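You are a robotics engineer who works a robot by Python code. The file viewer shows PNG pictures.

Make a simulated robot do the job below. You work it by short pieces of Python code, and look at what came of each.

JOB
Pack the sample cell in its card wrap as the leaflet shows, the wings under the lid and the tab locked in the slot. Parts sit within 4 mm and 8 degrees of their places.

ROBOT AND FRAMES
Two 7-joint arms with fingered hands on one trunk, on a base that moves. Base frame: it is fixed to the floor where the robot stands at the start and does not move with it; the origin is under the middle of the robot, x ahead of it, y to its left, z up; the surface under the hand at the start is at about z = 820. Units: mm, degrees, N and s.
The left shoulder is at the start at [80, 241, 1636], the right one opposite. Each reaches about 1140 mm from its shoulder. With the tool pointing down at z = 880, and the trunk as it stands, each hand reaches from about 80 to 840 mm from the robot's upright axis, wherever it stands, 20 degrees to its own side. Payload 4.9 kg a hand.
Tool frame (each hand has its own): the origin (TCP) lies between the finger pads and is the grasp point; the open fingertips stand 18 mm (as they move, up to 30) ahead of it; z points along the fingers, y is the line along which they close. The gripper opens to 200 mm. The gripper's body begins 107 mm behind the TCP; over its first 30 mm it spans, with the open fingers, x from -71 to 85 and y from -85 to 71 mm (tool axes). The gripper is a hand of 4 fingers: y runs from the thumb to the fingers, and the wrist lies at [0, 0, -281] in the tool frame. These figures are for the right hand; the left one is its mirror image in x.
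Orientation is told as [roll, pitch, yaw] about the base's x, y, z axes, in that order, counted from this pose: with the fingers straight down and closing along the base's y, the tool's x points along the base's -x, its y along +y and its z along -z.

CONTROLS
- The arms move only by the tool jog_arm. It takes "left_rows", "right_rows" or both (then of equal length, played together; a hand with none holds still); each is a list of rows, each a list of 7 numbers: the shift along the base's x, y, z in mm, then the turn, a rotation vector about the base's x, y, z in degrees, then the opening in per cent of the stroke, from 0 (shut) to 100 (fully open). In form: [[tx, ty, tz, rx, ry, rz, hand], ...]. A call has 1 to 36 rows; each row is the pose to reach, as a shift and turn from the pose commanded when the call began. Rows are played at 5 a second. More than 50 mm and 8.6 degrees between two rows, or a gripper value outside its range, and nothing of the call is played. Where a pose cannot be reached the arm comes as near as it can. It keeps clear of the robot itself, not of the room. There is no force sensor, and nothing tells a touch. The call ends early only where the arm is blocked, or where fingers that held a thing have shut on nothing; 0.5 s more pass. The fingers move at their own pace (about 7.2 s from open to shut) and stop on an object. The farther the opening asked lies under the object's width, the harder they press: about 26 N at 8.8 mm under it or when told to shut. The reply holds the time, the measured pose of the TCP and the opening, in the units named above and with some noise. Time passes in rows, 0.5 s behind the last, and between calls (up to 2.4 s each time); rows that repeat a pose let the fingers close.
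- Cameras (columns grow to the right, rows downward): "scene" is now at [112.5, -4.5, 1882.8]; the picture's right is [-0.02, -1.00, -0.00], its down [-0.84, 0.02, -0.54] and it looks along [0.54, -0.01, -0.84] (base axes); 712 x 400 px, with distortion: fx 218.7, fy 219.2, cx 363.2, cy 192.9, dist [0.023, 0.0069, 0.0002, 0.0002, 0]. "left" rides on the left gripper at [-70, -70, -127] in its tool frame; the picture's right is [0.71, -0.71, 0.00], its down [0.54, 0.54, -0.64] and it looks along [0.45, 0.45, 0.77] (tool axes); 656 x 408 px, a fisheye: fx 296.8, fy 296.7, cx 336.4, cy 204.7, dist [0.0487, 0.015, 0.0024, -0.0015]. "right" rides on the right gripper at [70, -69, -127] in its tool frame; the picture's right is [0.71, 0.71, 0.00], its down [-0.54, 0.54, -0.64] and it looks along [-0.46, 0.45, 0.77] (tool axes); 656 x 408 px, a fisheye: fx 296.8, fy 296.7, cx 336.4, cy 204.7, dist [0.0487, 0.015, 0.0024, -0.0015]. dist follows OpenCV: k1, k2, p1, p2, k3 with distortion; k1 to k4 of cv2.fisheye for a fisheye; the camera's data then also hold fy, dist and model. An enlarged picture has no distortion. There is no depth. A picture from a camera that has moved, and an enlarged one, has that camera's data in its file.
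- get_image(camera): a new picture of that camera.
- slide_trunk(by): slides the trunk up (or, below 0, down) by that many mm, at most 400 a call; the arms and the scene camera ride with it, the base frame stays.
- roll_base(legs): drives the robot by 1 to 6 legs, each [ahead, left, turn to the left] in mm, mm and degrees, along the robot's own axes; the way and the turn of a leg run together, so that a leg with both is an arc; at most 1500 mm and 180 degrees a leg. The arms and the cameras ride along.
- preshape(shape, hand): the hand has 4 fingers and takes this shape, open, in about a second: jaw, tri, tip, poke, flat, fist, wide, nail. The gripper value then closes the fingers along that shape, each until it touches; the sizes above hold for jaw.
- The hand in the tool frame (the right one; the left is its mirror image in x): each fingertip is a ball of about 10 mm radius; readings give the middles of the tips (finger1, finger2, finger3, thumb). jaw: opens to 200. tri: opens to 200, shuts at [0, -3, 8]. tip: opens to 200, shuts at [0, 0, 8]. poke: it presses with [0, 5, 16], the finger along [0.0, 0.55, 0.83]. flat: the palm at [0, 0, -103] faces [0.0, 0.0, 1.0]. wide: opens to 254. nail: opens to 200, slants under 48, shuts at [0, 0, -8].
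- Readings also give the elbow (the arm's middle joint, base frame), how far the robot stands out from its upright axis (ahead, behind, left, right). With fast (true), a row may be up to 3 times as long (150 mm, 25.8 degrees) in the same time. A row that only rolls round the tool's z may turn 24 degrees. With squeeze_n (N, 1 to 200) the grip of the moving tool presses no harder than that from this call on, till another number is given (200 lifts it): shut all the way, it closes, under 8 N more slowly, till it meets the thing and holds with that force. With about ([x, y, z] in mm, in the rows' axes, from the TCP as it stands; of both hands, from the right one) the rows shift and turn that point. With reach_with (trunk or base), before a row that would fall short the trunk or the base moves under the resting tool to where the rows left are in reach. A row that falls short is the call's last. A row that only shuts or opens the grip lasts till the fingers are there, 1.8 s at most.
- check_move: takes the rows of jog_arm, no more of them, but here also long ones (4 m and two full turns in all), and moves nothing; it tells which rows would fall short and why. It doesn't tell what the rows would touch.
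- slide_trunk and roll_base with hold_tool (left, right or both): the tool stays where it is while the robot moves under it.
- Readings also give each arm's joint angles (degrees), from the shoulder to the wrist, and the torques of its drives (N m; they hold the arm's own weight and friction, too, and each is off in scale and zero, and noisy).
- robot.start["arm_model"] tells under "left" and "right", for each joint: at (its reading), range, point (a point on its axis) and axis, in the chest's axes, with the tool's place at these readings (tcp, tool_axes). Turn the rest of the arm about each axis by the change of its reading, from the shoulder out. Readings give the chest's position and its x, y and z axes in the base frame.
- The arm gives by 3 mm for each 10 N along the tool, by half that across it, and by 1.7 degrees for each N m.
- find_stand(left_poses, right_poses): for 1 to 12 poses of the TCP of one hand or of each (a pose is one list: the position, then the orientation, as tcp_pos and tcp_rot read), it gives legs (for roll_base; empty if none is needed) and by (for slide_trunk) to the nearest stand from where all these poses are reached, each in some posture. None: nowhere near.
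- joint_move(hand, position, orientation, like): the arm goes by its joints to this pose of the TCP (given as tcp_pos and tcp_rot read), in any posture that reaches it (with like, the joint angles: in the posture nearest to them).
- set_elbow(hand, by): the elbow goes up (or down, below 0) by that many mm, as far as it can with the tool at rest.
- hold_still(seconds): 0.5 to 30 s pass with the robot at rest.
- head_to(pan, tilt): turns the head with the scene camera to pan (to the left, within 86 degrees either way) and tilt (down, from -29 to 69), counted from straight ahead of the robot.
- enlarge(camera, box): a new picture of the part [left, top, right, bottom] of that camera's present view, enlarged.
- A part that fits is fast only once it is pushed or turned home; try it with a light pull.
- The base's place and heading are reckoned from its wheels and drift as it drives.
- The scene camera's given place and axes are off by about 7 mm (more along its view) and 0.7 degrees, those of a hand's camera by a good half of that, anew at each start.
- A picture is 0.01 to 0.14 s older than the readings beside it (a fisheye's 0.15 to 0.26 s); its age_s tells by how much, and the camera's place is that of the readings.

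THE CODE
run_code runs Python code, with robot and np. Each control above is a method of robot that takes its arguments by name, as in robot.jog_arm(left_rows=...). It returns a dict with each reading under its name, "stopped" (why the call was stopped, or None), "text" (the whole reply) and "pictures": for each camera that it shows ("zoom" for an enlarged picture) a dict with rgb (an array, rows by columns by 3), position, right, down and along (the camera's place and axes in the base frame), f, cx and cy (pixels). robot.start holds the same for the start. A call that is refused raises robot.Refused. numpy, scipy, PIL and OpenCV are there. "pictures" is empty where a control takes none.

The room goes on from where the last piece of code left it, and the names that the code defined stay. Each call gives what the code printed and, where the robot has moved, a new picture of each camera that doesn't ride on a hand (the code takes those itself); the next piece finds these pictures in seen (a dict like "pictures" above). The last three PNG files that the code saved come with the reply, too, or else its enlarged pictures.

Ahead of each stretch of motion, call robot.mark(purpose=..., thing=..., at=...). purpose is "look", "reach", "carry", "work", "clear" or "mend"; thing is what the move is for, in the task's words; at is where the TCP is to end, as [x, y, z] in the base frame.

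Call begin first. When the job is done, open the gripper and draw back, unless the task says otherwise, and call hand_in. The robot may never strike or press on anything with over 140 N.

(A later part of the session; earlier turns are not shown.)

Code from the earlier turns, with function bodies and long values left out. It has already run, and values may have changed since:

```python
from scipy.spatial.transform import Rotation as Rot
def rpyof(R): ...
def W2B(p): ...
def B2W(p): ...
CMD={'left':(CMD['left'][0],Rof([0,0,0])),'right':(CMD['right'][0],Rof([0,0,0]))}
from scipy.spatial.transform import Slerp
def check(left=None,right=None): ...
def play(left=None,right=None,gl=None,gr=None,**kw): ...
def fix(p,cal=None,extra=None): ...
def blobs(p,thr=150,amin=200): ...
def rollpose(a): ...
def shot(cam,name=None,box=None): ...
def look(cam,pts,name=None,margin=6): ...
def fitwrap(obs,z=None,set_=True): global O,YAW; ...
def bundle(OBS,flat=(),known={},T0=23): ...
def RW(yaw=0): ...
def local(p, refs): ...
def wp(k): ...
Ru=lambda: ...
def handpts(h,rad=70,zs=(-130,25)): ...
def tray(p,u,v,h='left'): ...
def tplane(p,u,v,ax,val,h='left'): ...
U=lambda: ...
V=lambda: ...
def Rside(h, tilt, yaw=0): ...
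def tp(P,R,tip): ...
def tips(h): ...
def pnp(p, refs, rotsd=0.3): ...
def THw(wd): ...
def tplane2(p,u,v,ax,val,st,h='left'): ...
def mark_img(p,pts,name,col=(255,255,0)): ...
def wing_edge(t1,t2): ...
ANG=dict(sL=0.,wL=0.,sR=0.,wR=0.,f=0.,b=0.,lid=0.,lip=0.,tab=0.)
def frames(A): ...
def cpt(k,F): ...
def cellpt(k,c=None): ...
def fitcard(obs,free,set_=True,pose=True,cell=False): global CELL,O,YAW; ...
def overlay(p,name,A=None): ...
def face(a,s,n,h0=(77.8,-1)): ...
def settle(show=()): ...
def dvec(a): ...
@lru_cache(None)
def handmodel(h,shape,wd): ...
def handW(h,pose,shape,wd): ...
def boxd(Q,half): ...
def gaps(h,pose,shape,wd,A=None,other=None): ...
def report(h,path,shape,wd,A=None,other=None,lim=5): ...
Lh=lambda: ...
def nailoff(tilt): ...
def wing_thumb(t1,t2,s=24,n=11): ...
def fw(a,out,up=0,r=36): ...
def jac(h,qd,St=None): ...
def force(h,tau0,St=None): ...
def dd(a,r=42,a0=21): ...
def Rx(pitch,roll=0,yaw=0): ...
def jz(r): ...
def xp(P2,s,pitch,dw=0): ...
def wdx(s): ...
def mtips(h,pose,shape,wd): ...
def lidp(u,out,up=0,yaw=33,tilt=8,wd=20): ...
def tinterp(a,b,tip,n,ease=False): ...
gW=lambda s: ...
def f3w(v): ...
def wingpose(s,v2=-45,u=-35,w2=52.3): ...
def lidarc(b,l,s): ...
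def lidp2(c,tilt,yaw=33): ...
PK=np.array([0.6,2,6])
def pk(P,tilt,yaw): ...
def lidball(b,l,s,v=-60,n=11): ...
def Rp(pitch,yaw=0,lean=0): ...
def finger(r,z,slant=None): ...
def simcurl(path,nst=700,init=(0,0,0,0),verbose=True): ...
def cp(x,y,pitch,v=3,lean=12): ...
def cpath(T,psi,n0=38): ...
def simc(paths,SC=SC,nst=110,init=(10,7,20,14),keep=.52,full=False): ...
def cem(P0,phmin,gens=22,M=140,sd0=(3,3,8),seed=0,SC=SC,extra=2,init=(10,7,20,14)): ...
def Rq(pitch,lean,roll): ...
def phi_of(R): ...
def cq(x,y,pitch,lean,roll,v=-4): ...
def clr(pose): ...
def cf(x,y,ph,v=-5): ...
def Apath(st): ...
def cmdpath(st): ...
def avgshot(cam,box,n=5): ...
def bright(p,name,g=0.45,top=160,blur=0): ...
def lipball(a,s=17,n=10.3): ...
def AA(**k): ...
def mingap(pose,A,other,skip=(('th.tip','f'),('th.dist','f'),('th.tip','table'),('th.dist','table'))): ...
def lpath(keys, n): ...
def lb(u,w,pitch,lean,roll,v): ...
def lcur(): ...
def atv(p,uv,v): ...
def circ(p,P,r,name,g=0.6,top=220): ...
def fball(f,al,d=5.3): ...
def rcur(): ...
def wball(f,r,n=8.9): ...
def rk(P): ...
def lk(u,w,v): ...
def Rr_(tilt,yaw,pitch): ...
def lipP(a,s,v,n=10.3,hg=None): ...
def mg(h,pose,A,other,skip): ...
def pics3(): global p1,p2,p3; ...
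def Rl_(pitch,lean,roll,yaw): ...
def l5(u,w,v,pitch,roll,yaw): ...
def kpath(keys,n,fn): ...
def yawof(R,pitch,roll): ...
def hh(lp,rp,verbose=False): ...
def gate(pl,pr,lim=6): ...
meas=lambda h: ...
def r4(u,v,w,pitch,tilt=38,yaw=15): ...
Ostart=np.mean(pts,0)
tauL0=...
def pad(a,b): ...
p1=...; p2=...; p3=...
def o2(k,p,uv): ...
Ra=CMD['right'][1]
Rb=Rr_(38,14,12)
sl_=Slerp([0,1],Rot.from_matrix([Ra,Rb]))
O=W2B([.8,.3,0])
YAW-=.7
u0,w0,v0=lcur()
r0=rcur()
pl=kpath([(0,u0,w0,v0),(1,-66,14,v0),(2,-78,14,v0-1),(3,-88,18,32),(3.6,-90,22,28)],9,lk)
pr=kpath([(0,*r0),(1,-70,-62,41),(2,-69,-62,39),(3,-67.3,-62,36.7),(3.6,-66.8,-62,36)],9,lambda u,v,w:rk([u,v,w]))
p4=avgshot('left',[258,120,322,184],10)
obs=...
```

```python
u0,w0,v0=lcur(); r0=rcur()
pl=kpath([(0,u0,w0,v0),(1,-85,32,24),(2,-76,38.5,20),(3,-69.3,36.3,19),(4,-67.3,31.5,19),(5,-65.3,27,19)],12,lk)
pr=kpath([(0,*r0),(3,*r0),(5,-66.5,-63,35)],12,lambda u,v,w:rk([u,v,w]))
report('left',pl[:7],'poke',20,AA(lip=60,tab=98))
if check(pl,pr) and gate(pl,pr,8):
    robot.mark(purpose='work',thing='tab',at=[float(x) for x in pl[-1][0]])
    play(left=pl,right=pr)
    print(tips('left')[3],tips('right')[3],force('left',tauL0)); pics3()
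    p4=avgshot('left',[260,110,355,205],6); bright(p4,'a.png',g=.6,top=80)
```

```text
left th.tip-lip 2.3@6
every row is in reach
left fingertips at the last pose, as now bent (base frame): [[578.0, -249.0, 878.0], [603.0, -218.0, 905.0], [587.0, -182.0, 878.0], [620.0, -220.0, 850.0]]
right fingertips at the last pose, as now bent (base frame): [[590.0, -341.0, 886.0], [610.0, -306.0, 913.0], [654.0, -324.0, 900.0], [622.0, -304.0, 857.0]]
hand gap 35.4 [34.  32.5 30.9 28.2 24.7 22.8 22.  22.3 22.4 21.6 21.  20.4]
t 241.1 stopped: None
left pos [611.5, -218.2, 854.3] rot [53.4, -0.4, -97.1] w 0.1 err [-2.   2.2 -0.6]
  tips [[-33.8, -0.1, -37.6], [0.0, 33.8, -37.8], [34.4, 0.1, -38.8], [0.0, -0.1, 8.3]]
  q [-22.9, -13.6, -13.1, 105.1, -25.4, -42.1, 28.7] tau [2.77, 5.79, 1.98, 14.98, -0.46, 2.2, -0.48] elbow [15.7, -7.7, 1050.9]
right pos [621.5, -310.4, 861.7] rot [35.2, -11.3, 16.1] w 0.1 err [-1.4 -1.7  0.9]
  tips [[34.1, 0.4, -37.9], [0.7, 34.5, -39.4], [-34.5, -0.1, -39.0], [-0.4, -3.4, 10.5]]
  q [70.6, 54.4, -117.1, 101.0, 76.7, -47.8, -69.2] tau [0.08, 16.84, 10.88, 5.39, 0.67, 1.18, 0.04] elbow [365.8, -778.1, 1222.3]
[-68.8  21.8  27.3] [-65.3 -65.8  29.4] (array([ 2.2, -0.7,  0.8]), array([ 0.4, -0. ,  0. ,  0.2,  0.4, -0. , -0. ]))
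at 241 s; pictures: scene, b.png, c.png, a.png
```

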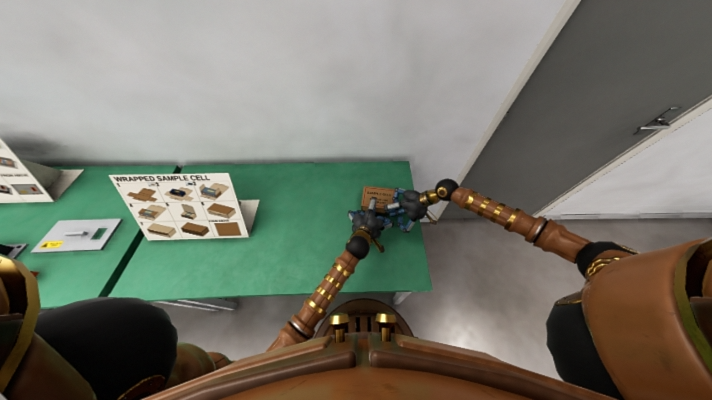

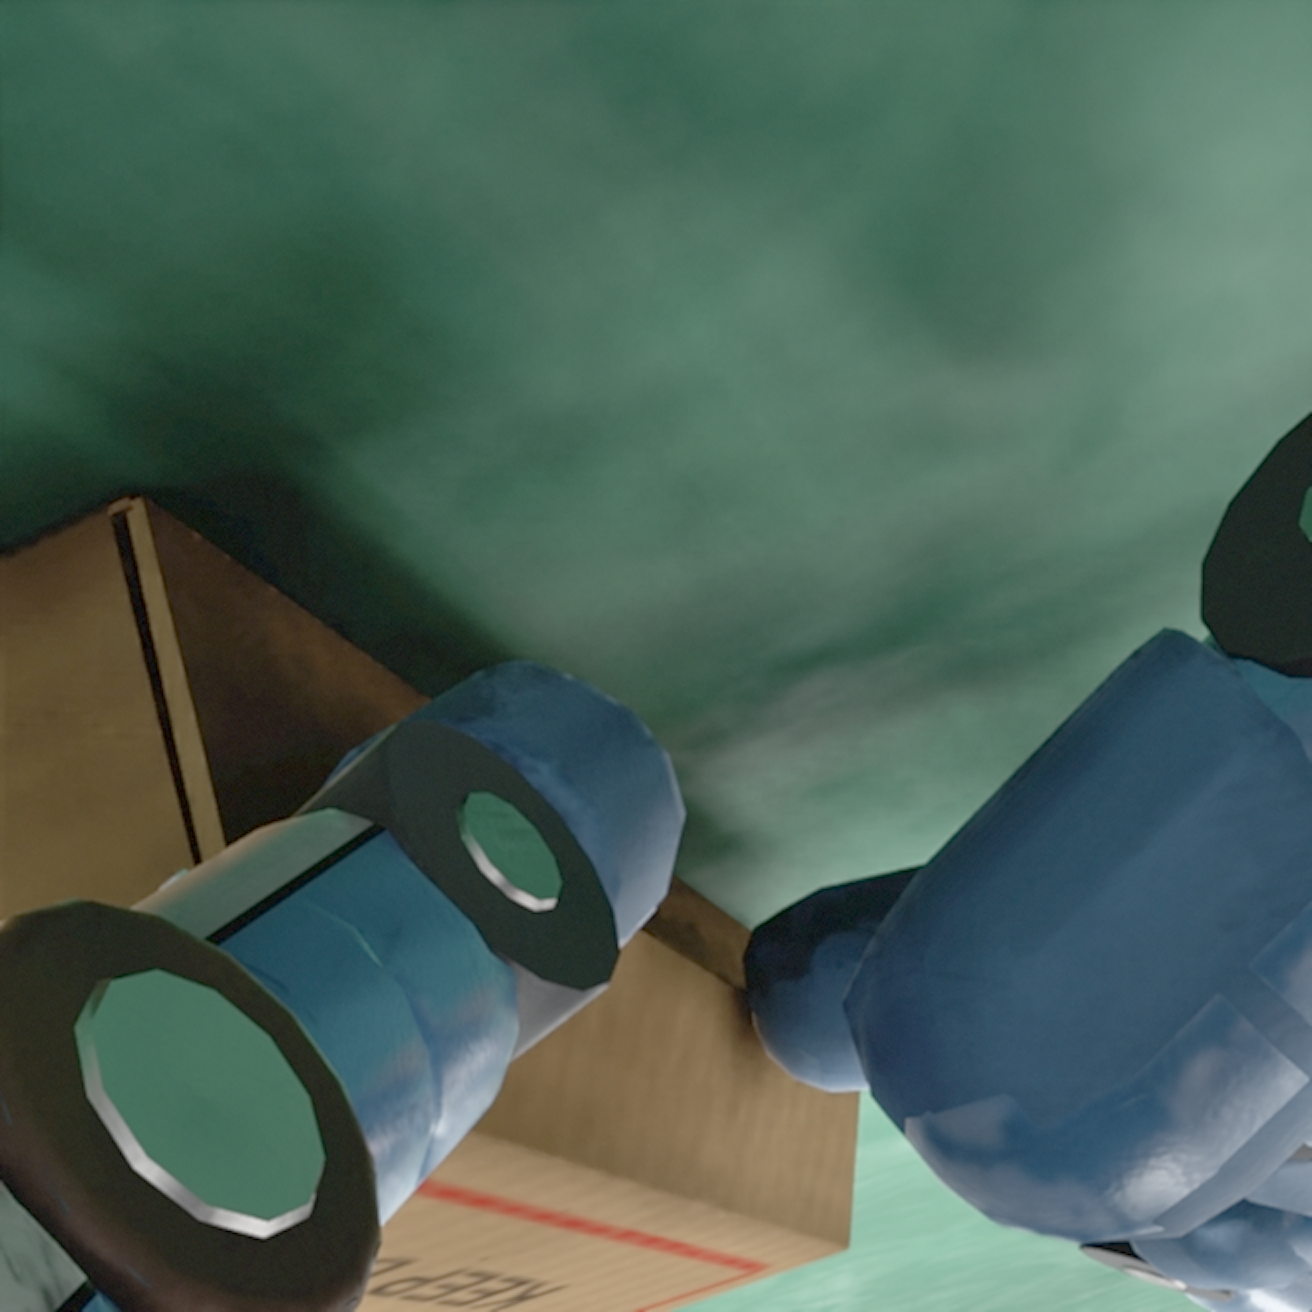

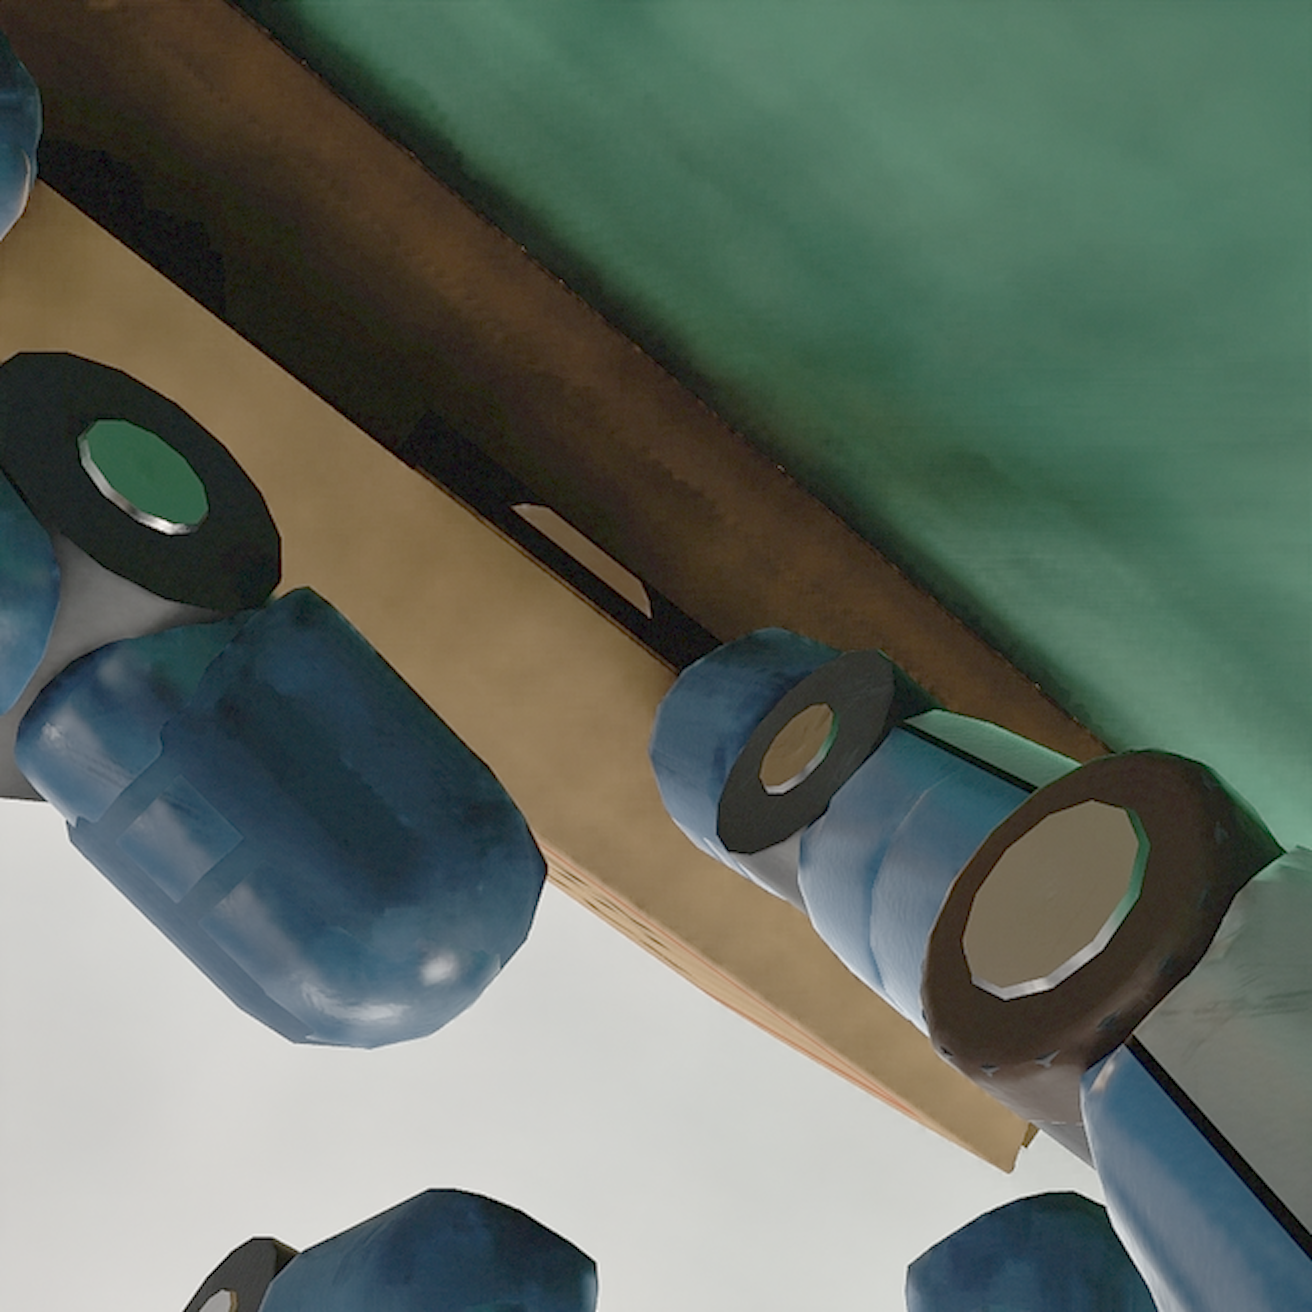

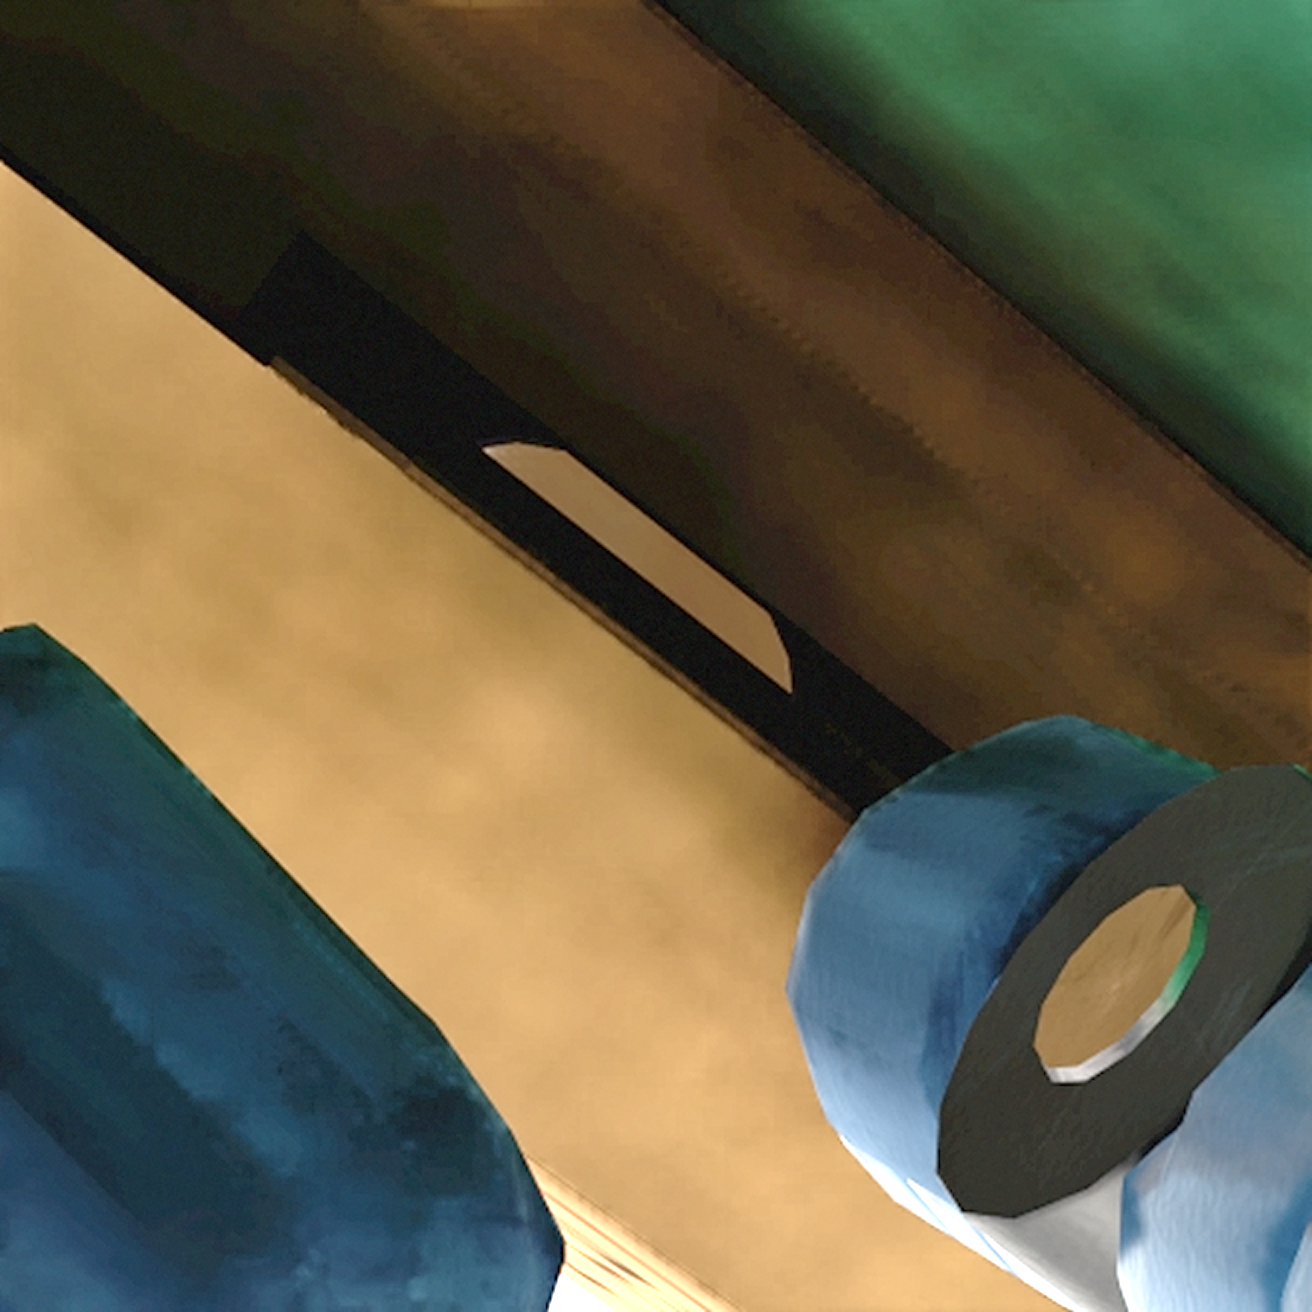

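```python
bright(p1,'a.png',g=.7,top=230)
p4=avgshot('left',[275,120,339,184],10); bright(p4,'b.png',g=.8,top=12,blur=1.5)
```

```text
at 241 s; pictures: a.png, b.png
```

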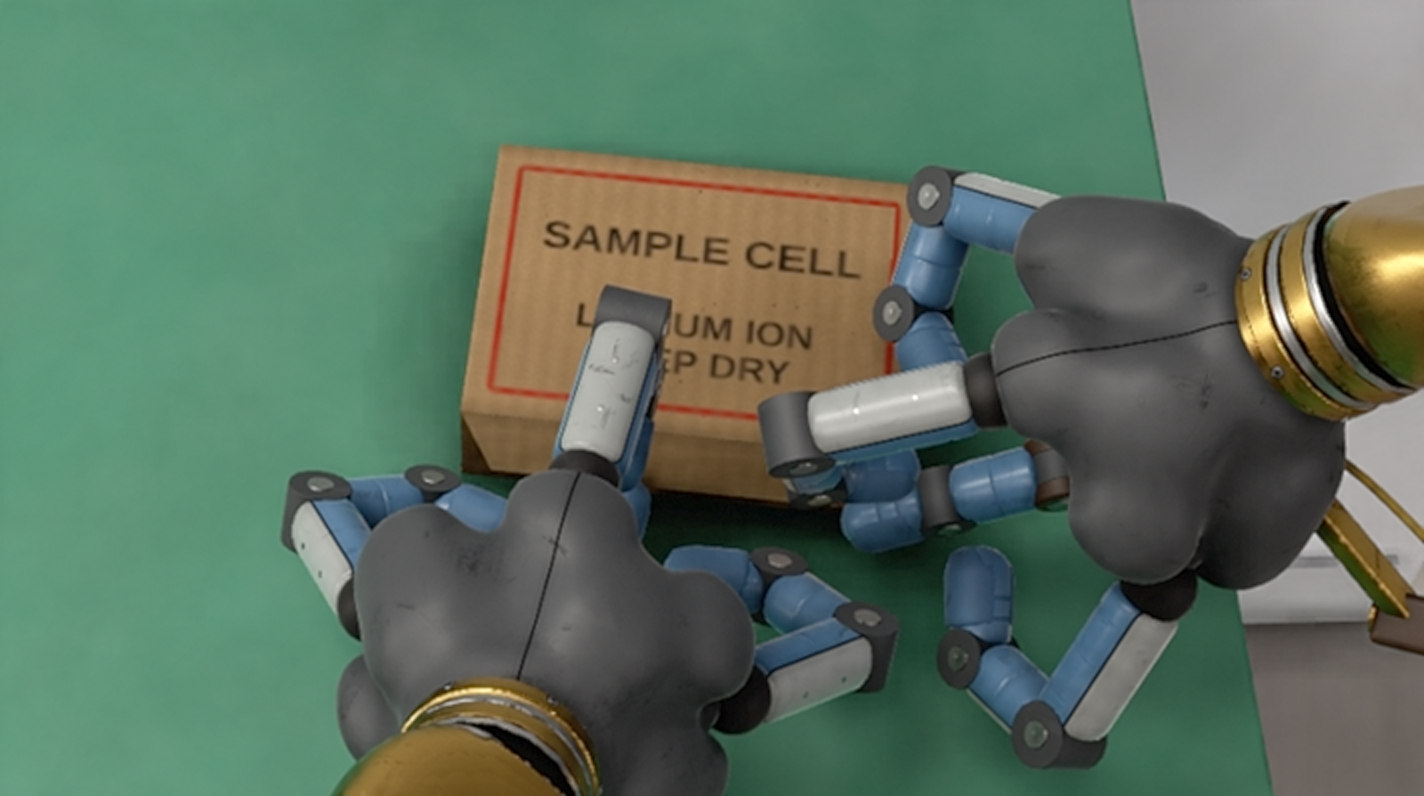

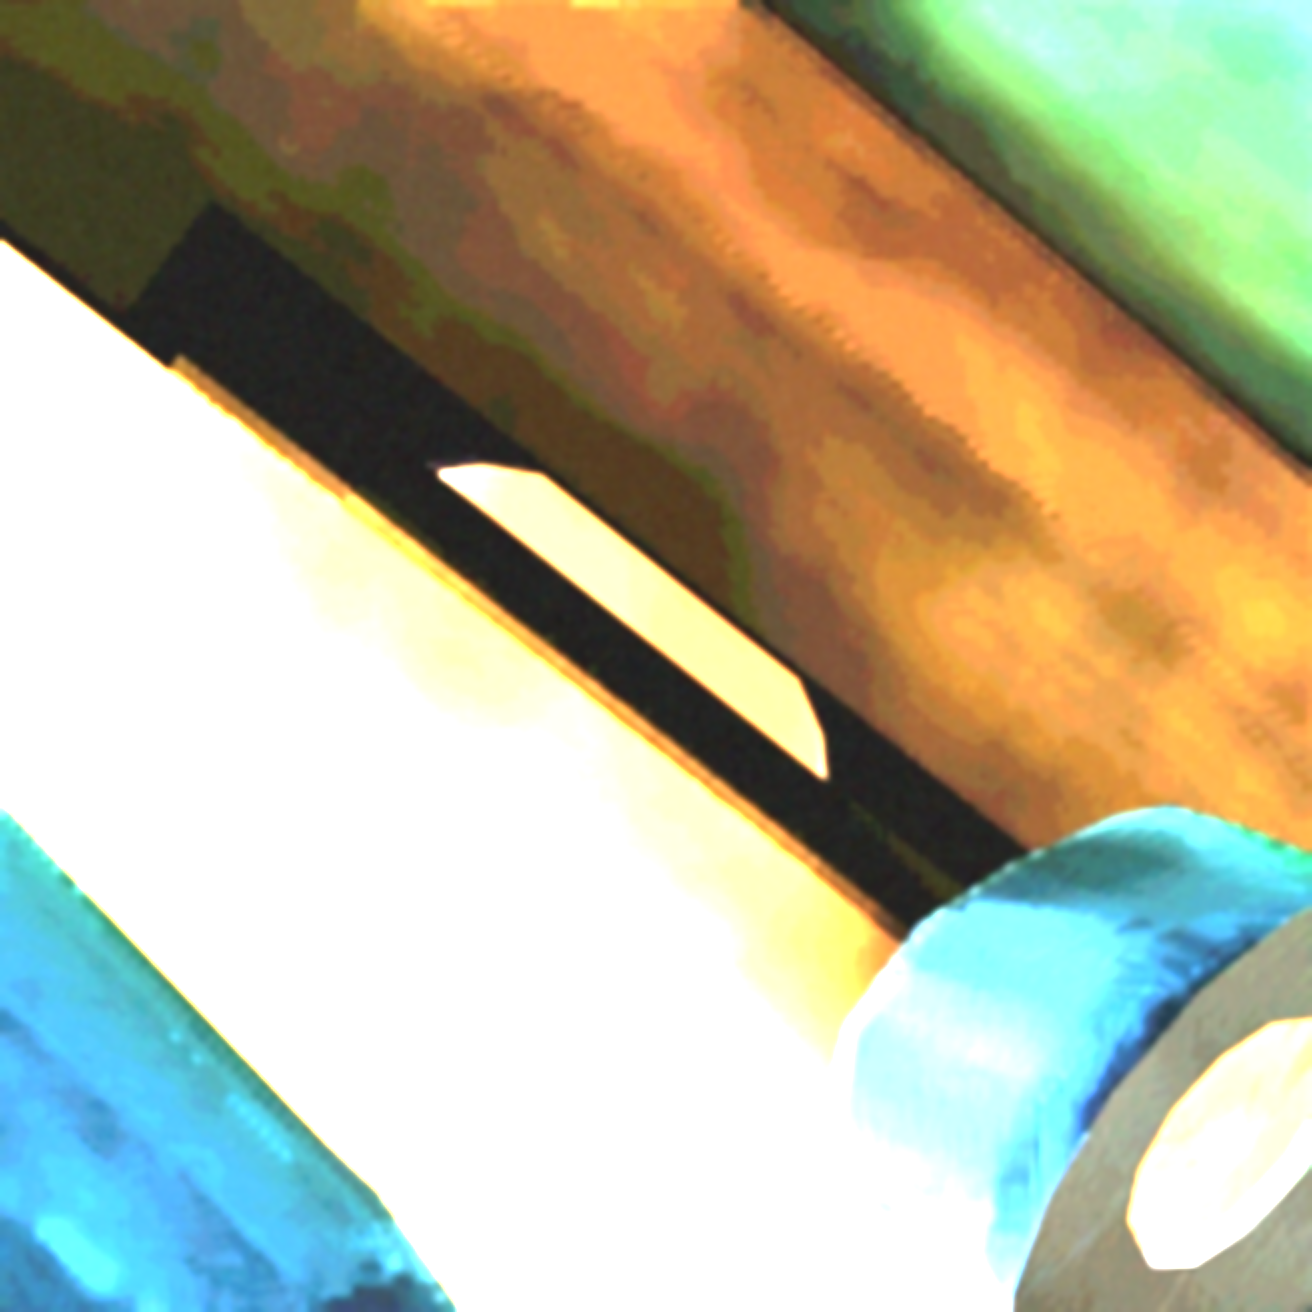

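```python
obs=[('slot2-',p4,(214,202)),('tabR0-',p4,(180,355)),('lidL-',p3,(1013,1172)),('fL-',p3,(1030,1147)),
('bFR.',p2,(133,504)),('lidL-',p2,(850,1248)),('backL-',p1,(500,144)),('lidL-',p1,(461,411)),('bFL-',p1,(462,472)),('lipL-',p1,(492,471))]
ANG.update(lip=64,tab=95)
fitcard(obs,['f','b','lid','lip'],set_=False)
# red frame corners as pose markers: before (519,179),(486,402),(901,220); now (519,167),(489,389),(898,203)
def onlid(p,uv,w=45):
    q=fix(p); x=(np.array(uv)+.5)/2-.5; d=q['along']+q['right']*(x[0]-q['cx'])/q['f']+q['down']*(x[1]-q['cy'])/q['f']
    t=(O[2]+w-q['position'][2])/d[2]; return B2W(q['position']+t*d)
for a,b in zip([(519,179),(486,402),(901,220)],[(519,167),(489,389),(898,203)]): print(onlid(p1,a),onlid(p1,b))
```

```text
pose d [ 6.  -0.2  0.7] cell [ 3.6  0.2 -0.3] {'f': (89.3, 1.5), 'b': (84.0, 0.8), 'lid': (96.3, 0.9), 'lip': (56.2, 2.1)} cam shifts {('left', 241.1): array([-0.7, -0.9, -2.8]), ('right', 241.1): array([0.4, 3.2, 0.3]), ('scene', 241.1): array([ 0. , -0.3, -0. ])} worst fL- 1.7
[48.5 68.5 45. ] [53.7 69.2 45. ]
[-45.  68.  45.] [-39.7  67.7  45. ]
[ 48.8 -69.4  45. ] [ 56.  -67.9  45. ]
at 241 s; pictures: none, as the robot has not moved
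```

```python
O=W2B([6.2,.2,0]); YAW+=.75; ANG.update(f=89.3,b=85,lid=95.3,lip=57,tab=95)
print(O,YAW,np.linalg.norm(O[:2]-Ostart[:2]))
r0=rcur(); Ra=CMD['right'][1]; Rb=Rr_(36,16,0); sl_=Slerp([0,1],Rot.from_matrix([Ra,Rb]))
pr=kpath([(0,*r0,0),(1,-75,-66,52,.1),(2,-52,-63,72,.5),(3,-8,-32,74,.9),(4,16,10,64,1),(4.7,16,14,54,1),(5.5,15,15,47,1)],14,lambda u,v,w,t:tp([u,v,w],sl_(np.clip(t,0,1)).as_matrix(),PK))
report('right',pr,'poke',20)
if check(None,pr) and gate(None,pr,8):
    robot.mark(purpose='reach',thing='lid',at=[float(x) for x in pr[-1][0]])
    play(right=pr)
    print(tips('left')[3],tips('right')[3],force('left',tauL0)); pics3()
    p4=avgshot('left',[260,110,355,205],6); bright(p4,'c.png',g=.6,top=60)
```

```text
[ 693.4 -239.4  822. ] 1.6532338481927764 36.202569292356976
right th.tip-lid -7.8@13; th.dist-lid -6.1@13; th.tip-cell -3.0@13; th.dist-cell -1.2@13; th.mid-lid 2.4@13; th.dist-lip 4.6@0; th.tip-lip 4.7@0
every row is in reach
right fingertips at the last pose, as now bent (base frame): [[684.0, -261.0, 905.0], [708.0, -224.0, 926.0], [749.0, -241.0, 906.0], [708.0, -226.0, 864.0]]
hand gap 20.4 [20.2 20.3 20.8 23.6 30.7 33.6 33.  37.7 45.3 38.6 36.3 36.  36.1 36.3]
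t 244.4 stopped: None
right pos [710.8, -231.5, 876.8] rot [36.0, 0.0, 17.7] w 0.1 err [ 0.7 -2.8  4.1]
  tips [[34.1, 0.4, -37.9], [0.7, 34.5, -39.4], [-34.5, -0.1, -39.0], [-0.2, 5.3, 4.3]]
  q [45.5, 55.8, -101.2, 78.5, 92.8, -58.2, -71.8] tau [-1.42, 19.56, 8.66, 3.5, 0.85, 0.46, 0.18] elbow [482.6, -670.6, 1235.5]
[-74.9  22.4  27.6] [15.9 14.  54.4] (array([ 5.3, -1.3, -0.7]), array([ 0.5, -0.2,  0.1,  0.2,  0.4,  0.1, -0. ]))
at 244 s; pictures: scene, a.png, b.png, c.png
```

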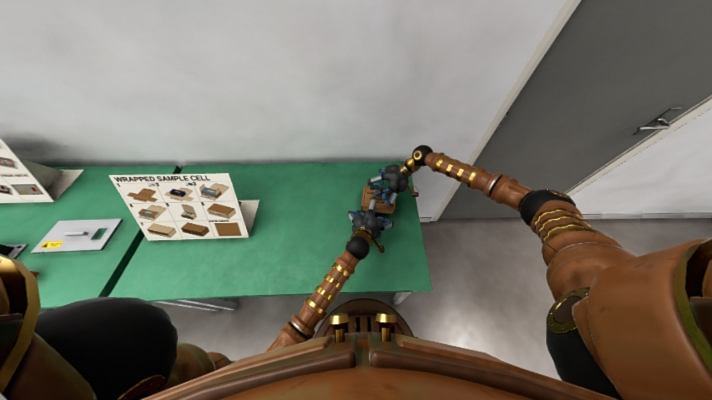

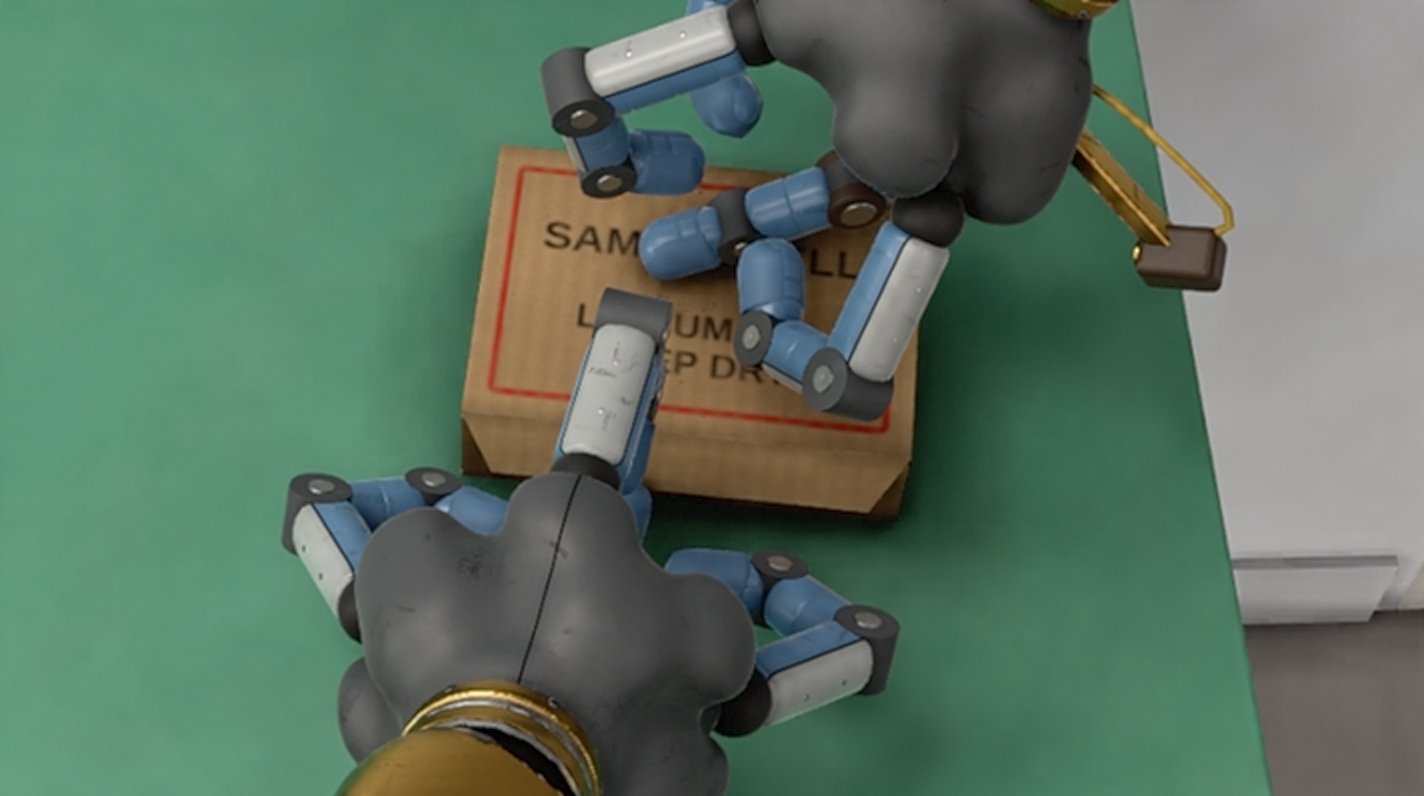

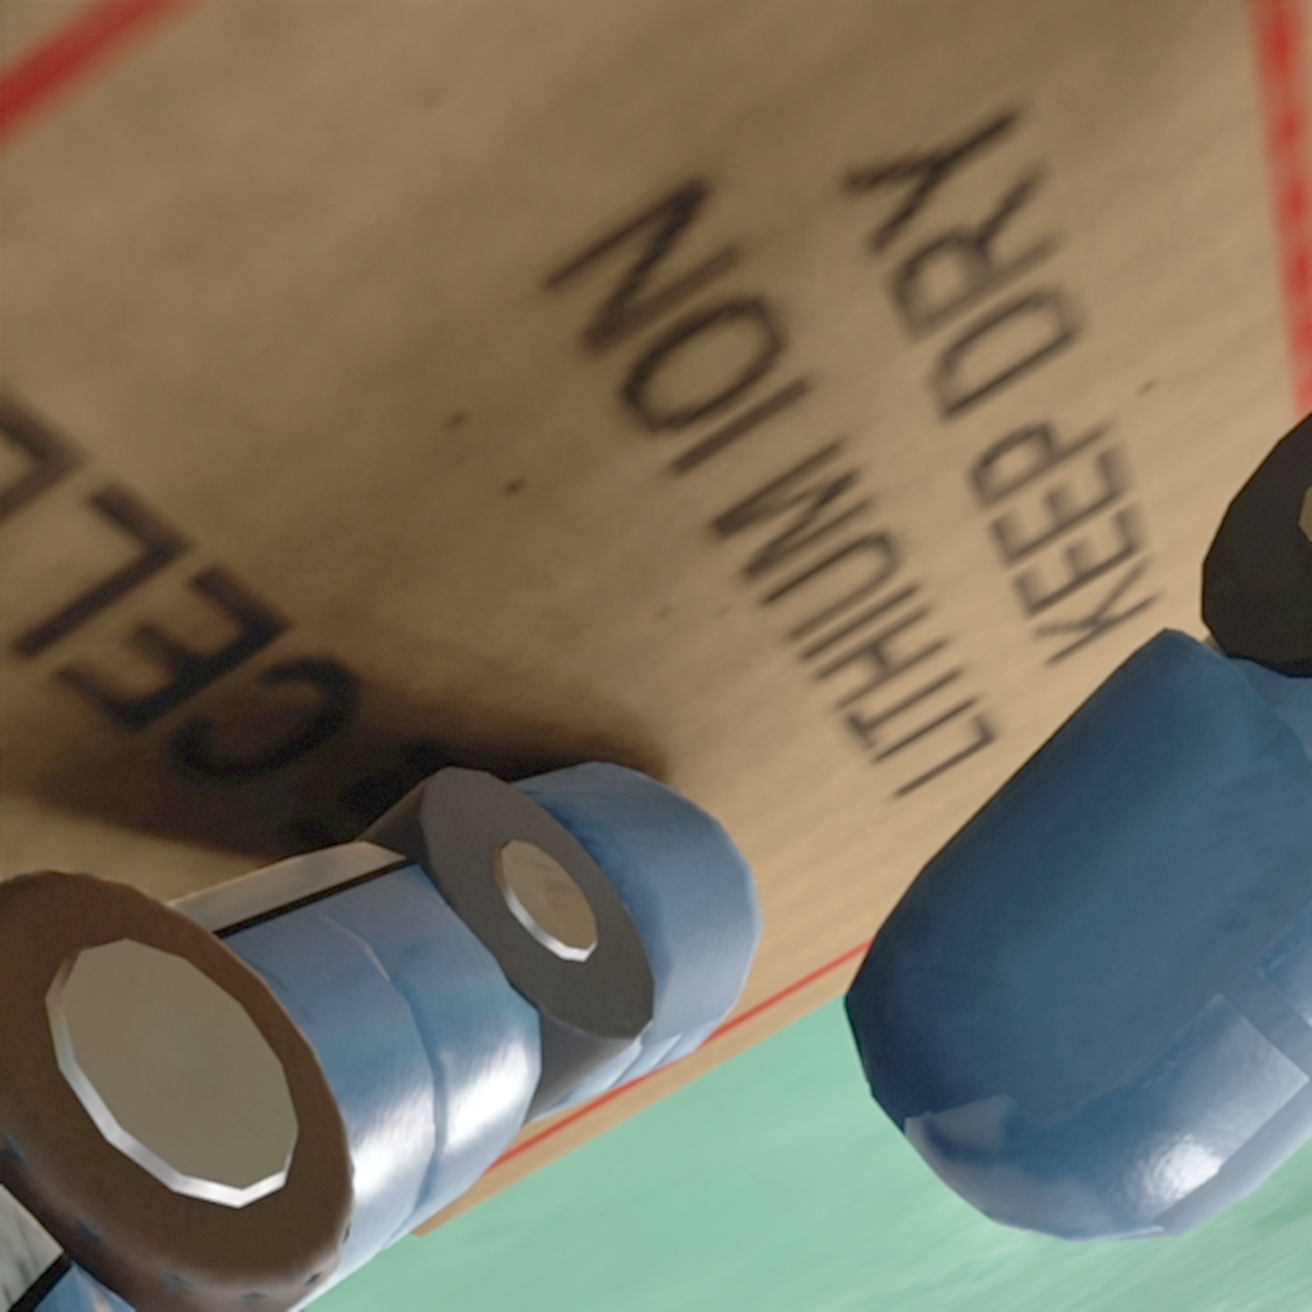

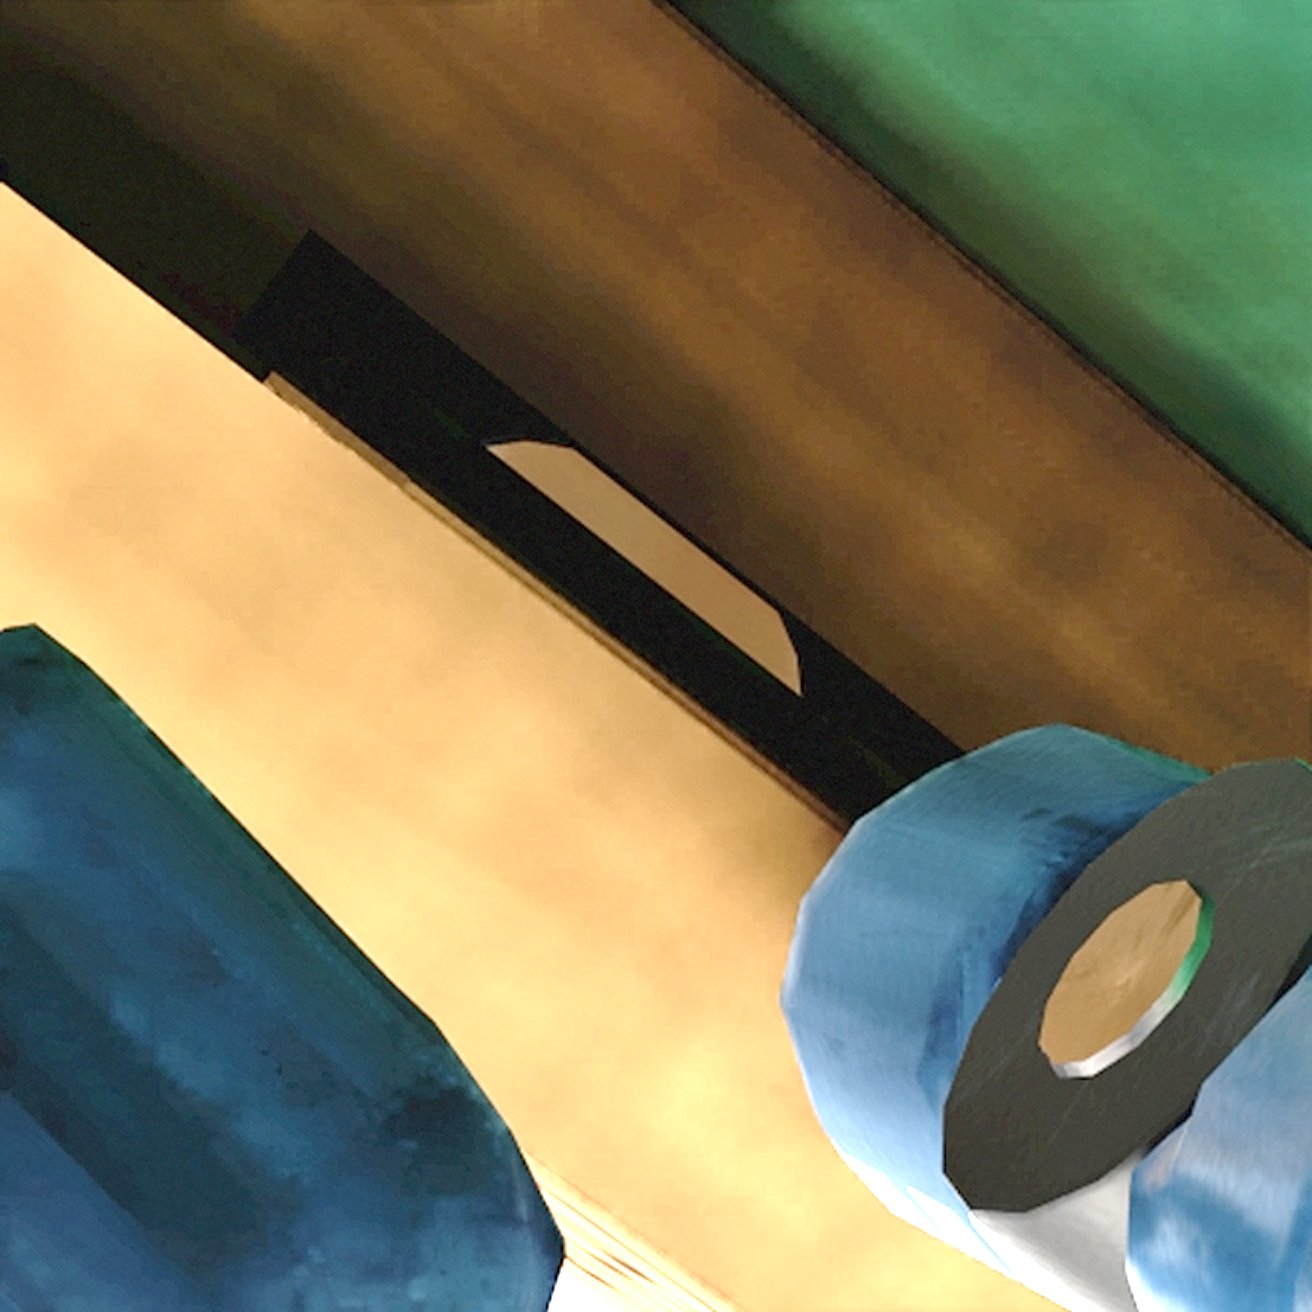

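```python
u0,w0,v0=lcur(); print(u0,w0,v0); RR=CMD['right'][1]; r0=rcur()
pl=kpath([(0,u0,w0,v0),(1,-67,25.5,17.5),(2,-62,24.8,16)],7,lk)
pr=kpath([(0,*r0),(1,13.5,15,46),(2,12.5,15,45.5)],7,lambda u,v,w:rk([u,v,w]))
if check(pl,pr) and gate(pl,pr,8):
    robot.mark(purpose='work',thing='tab',at=[float(x) for x in pl[-1][0]])
    play(left=pl,right=pr)
    print(tips('left')[3],tips('right')[3],force('left',tauL0)); pics3()
    p4=avgshot('left',[260,110,355,205],6); bright(p4,'b.png',g=.6,top=60)
```

```text
-71.24766151616132 27.000000000000046 19.75392983509948
every row is in reach
left fingertips at the last pose, as now bent (base frame): [[588.0, -253.0, 876.0], [613.0, -221.0, 903.0], [596.0, -185.0, 876.0], [629.0, -224.0, 848.0]]
right fingertips at the last pose, as now bent (base frame): [[681.0, -261.0, 904.0], [705.0, -225.0, 925.0], [746.0, -241.0, 904.0], [705.0, -223.0, 872.0]]
hand gap 36.5 [35.1 33.7 32.4 31.2 30.  29.  28. ]
t 246.3 stopped: None
left pos [620.5, -221.0, 851.8] rot [53.3, -0.4, -97.0] w 0.1 err [-2.4  2.9 -0.9]
  tips [[-33.8, -0.1, -37.6], [0.0, 33.8, -37.8], [34.4, 0.1, -38.8], [0.2, -1.5, 9.1]]
  q [-22.8, -12.3, -13.3, 103.6, -25.4, -42.1, 29.1] tau [1.8, 9.17, 2.42, 15.84, -0.44, 3.7, -0.54] elbow [25.5, -7.5, 1050.2]
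right pos [708.8, -230.2, 878.6] rot [36.3, -0.1, 17.7] w 0.1 err [ 1.2 -1.4  7.4]
  tips [[34.1, 0.4, -37.9], [0.7, 34.5, -39.4], [-34.5, -0.1, -39.0], [-0.3, 2.2, 6.0]]
  q [45.8, 55.7, -101.2, 78.9, 92.8, -58.1, -71.8] tau [-1.41, 17.04, 5.15, 1.33, -0.54, -0.48, 0.05] elbow [482.2, -671.4, 1238.3]
[-66.   19.7  23.2] [14.5 14.  53.1] (array([ 8.4, -3.8,  0.2]), array([-0.3, -0.7,  0.9,  0.1,  0.4,  0.3, -0.1]))
at 246 s; pictures: scene, a.png, c.png, b.png
```

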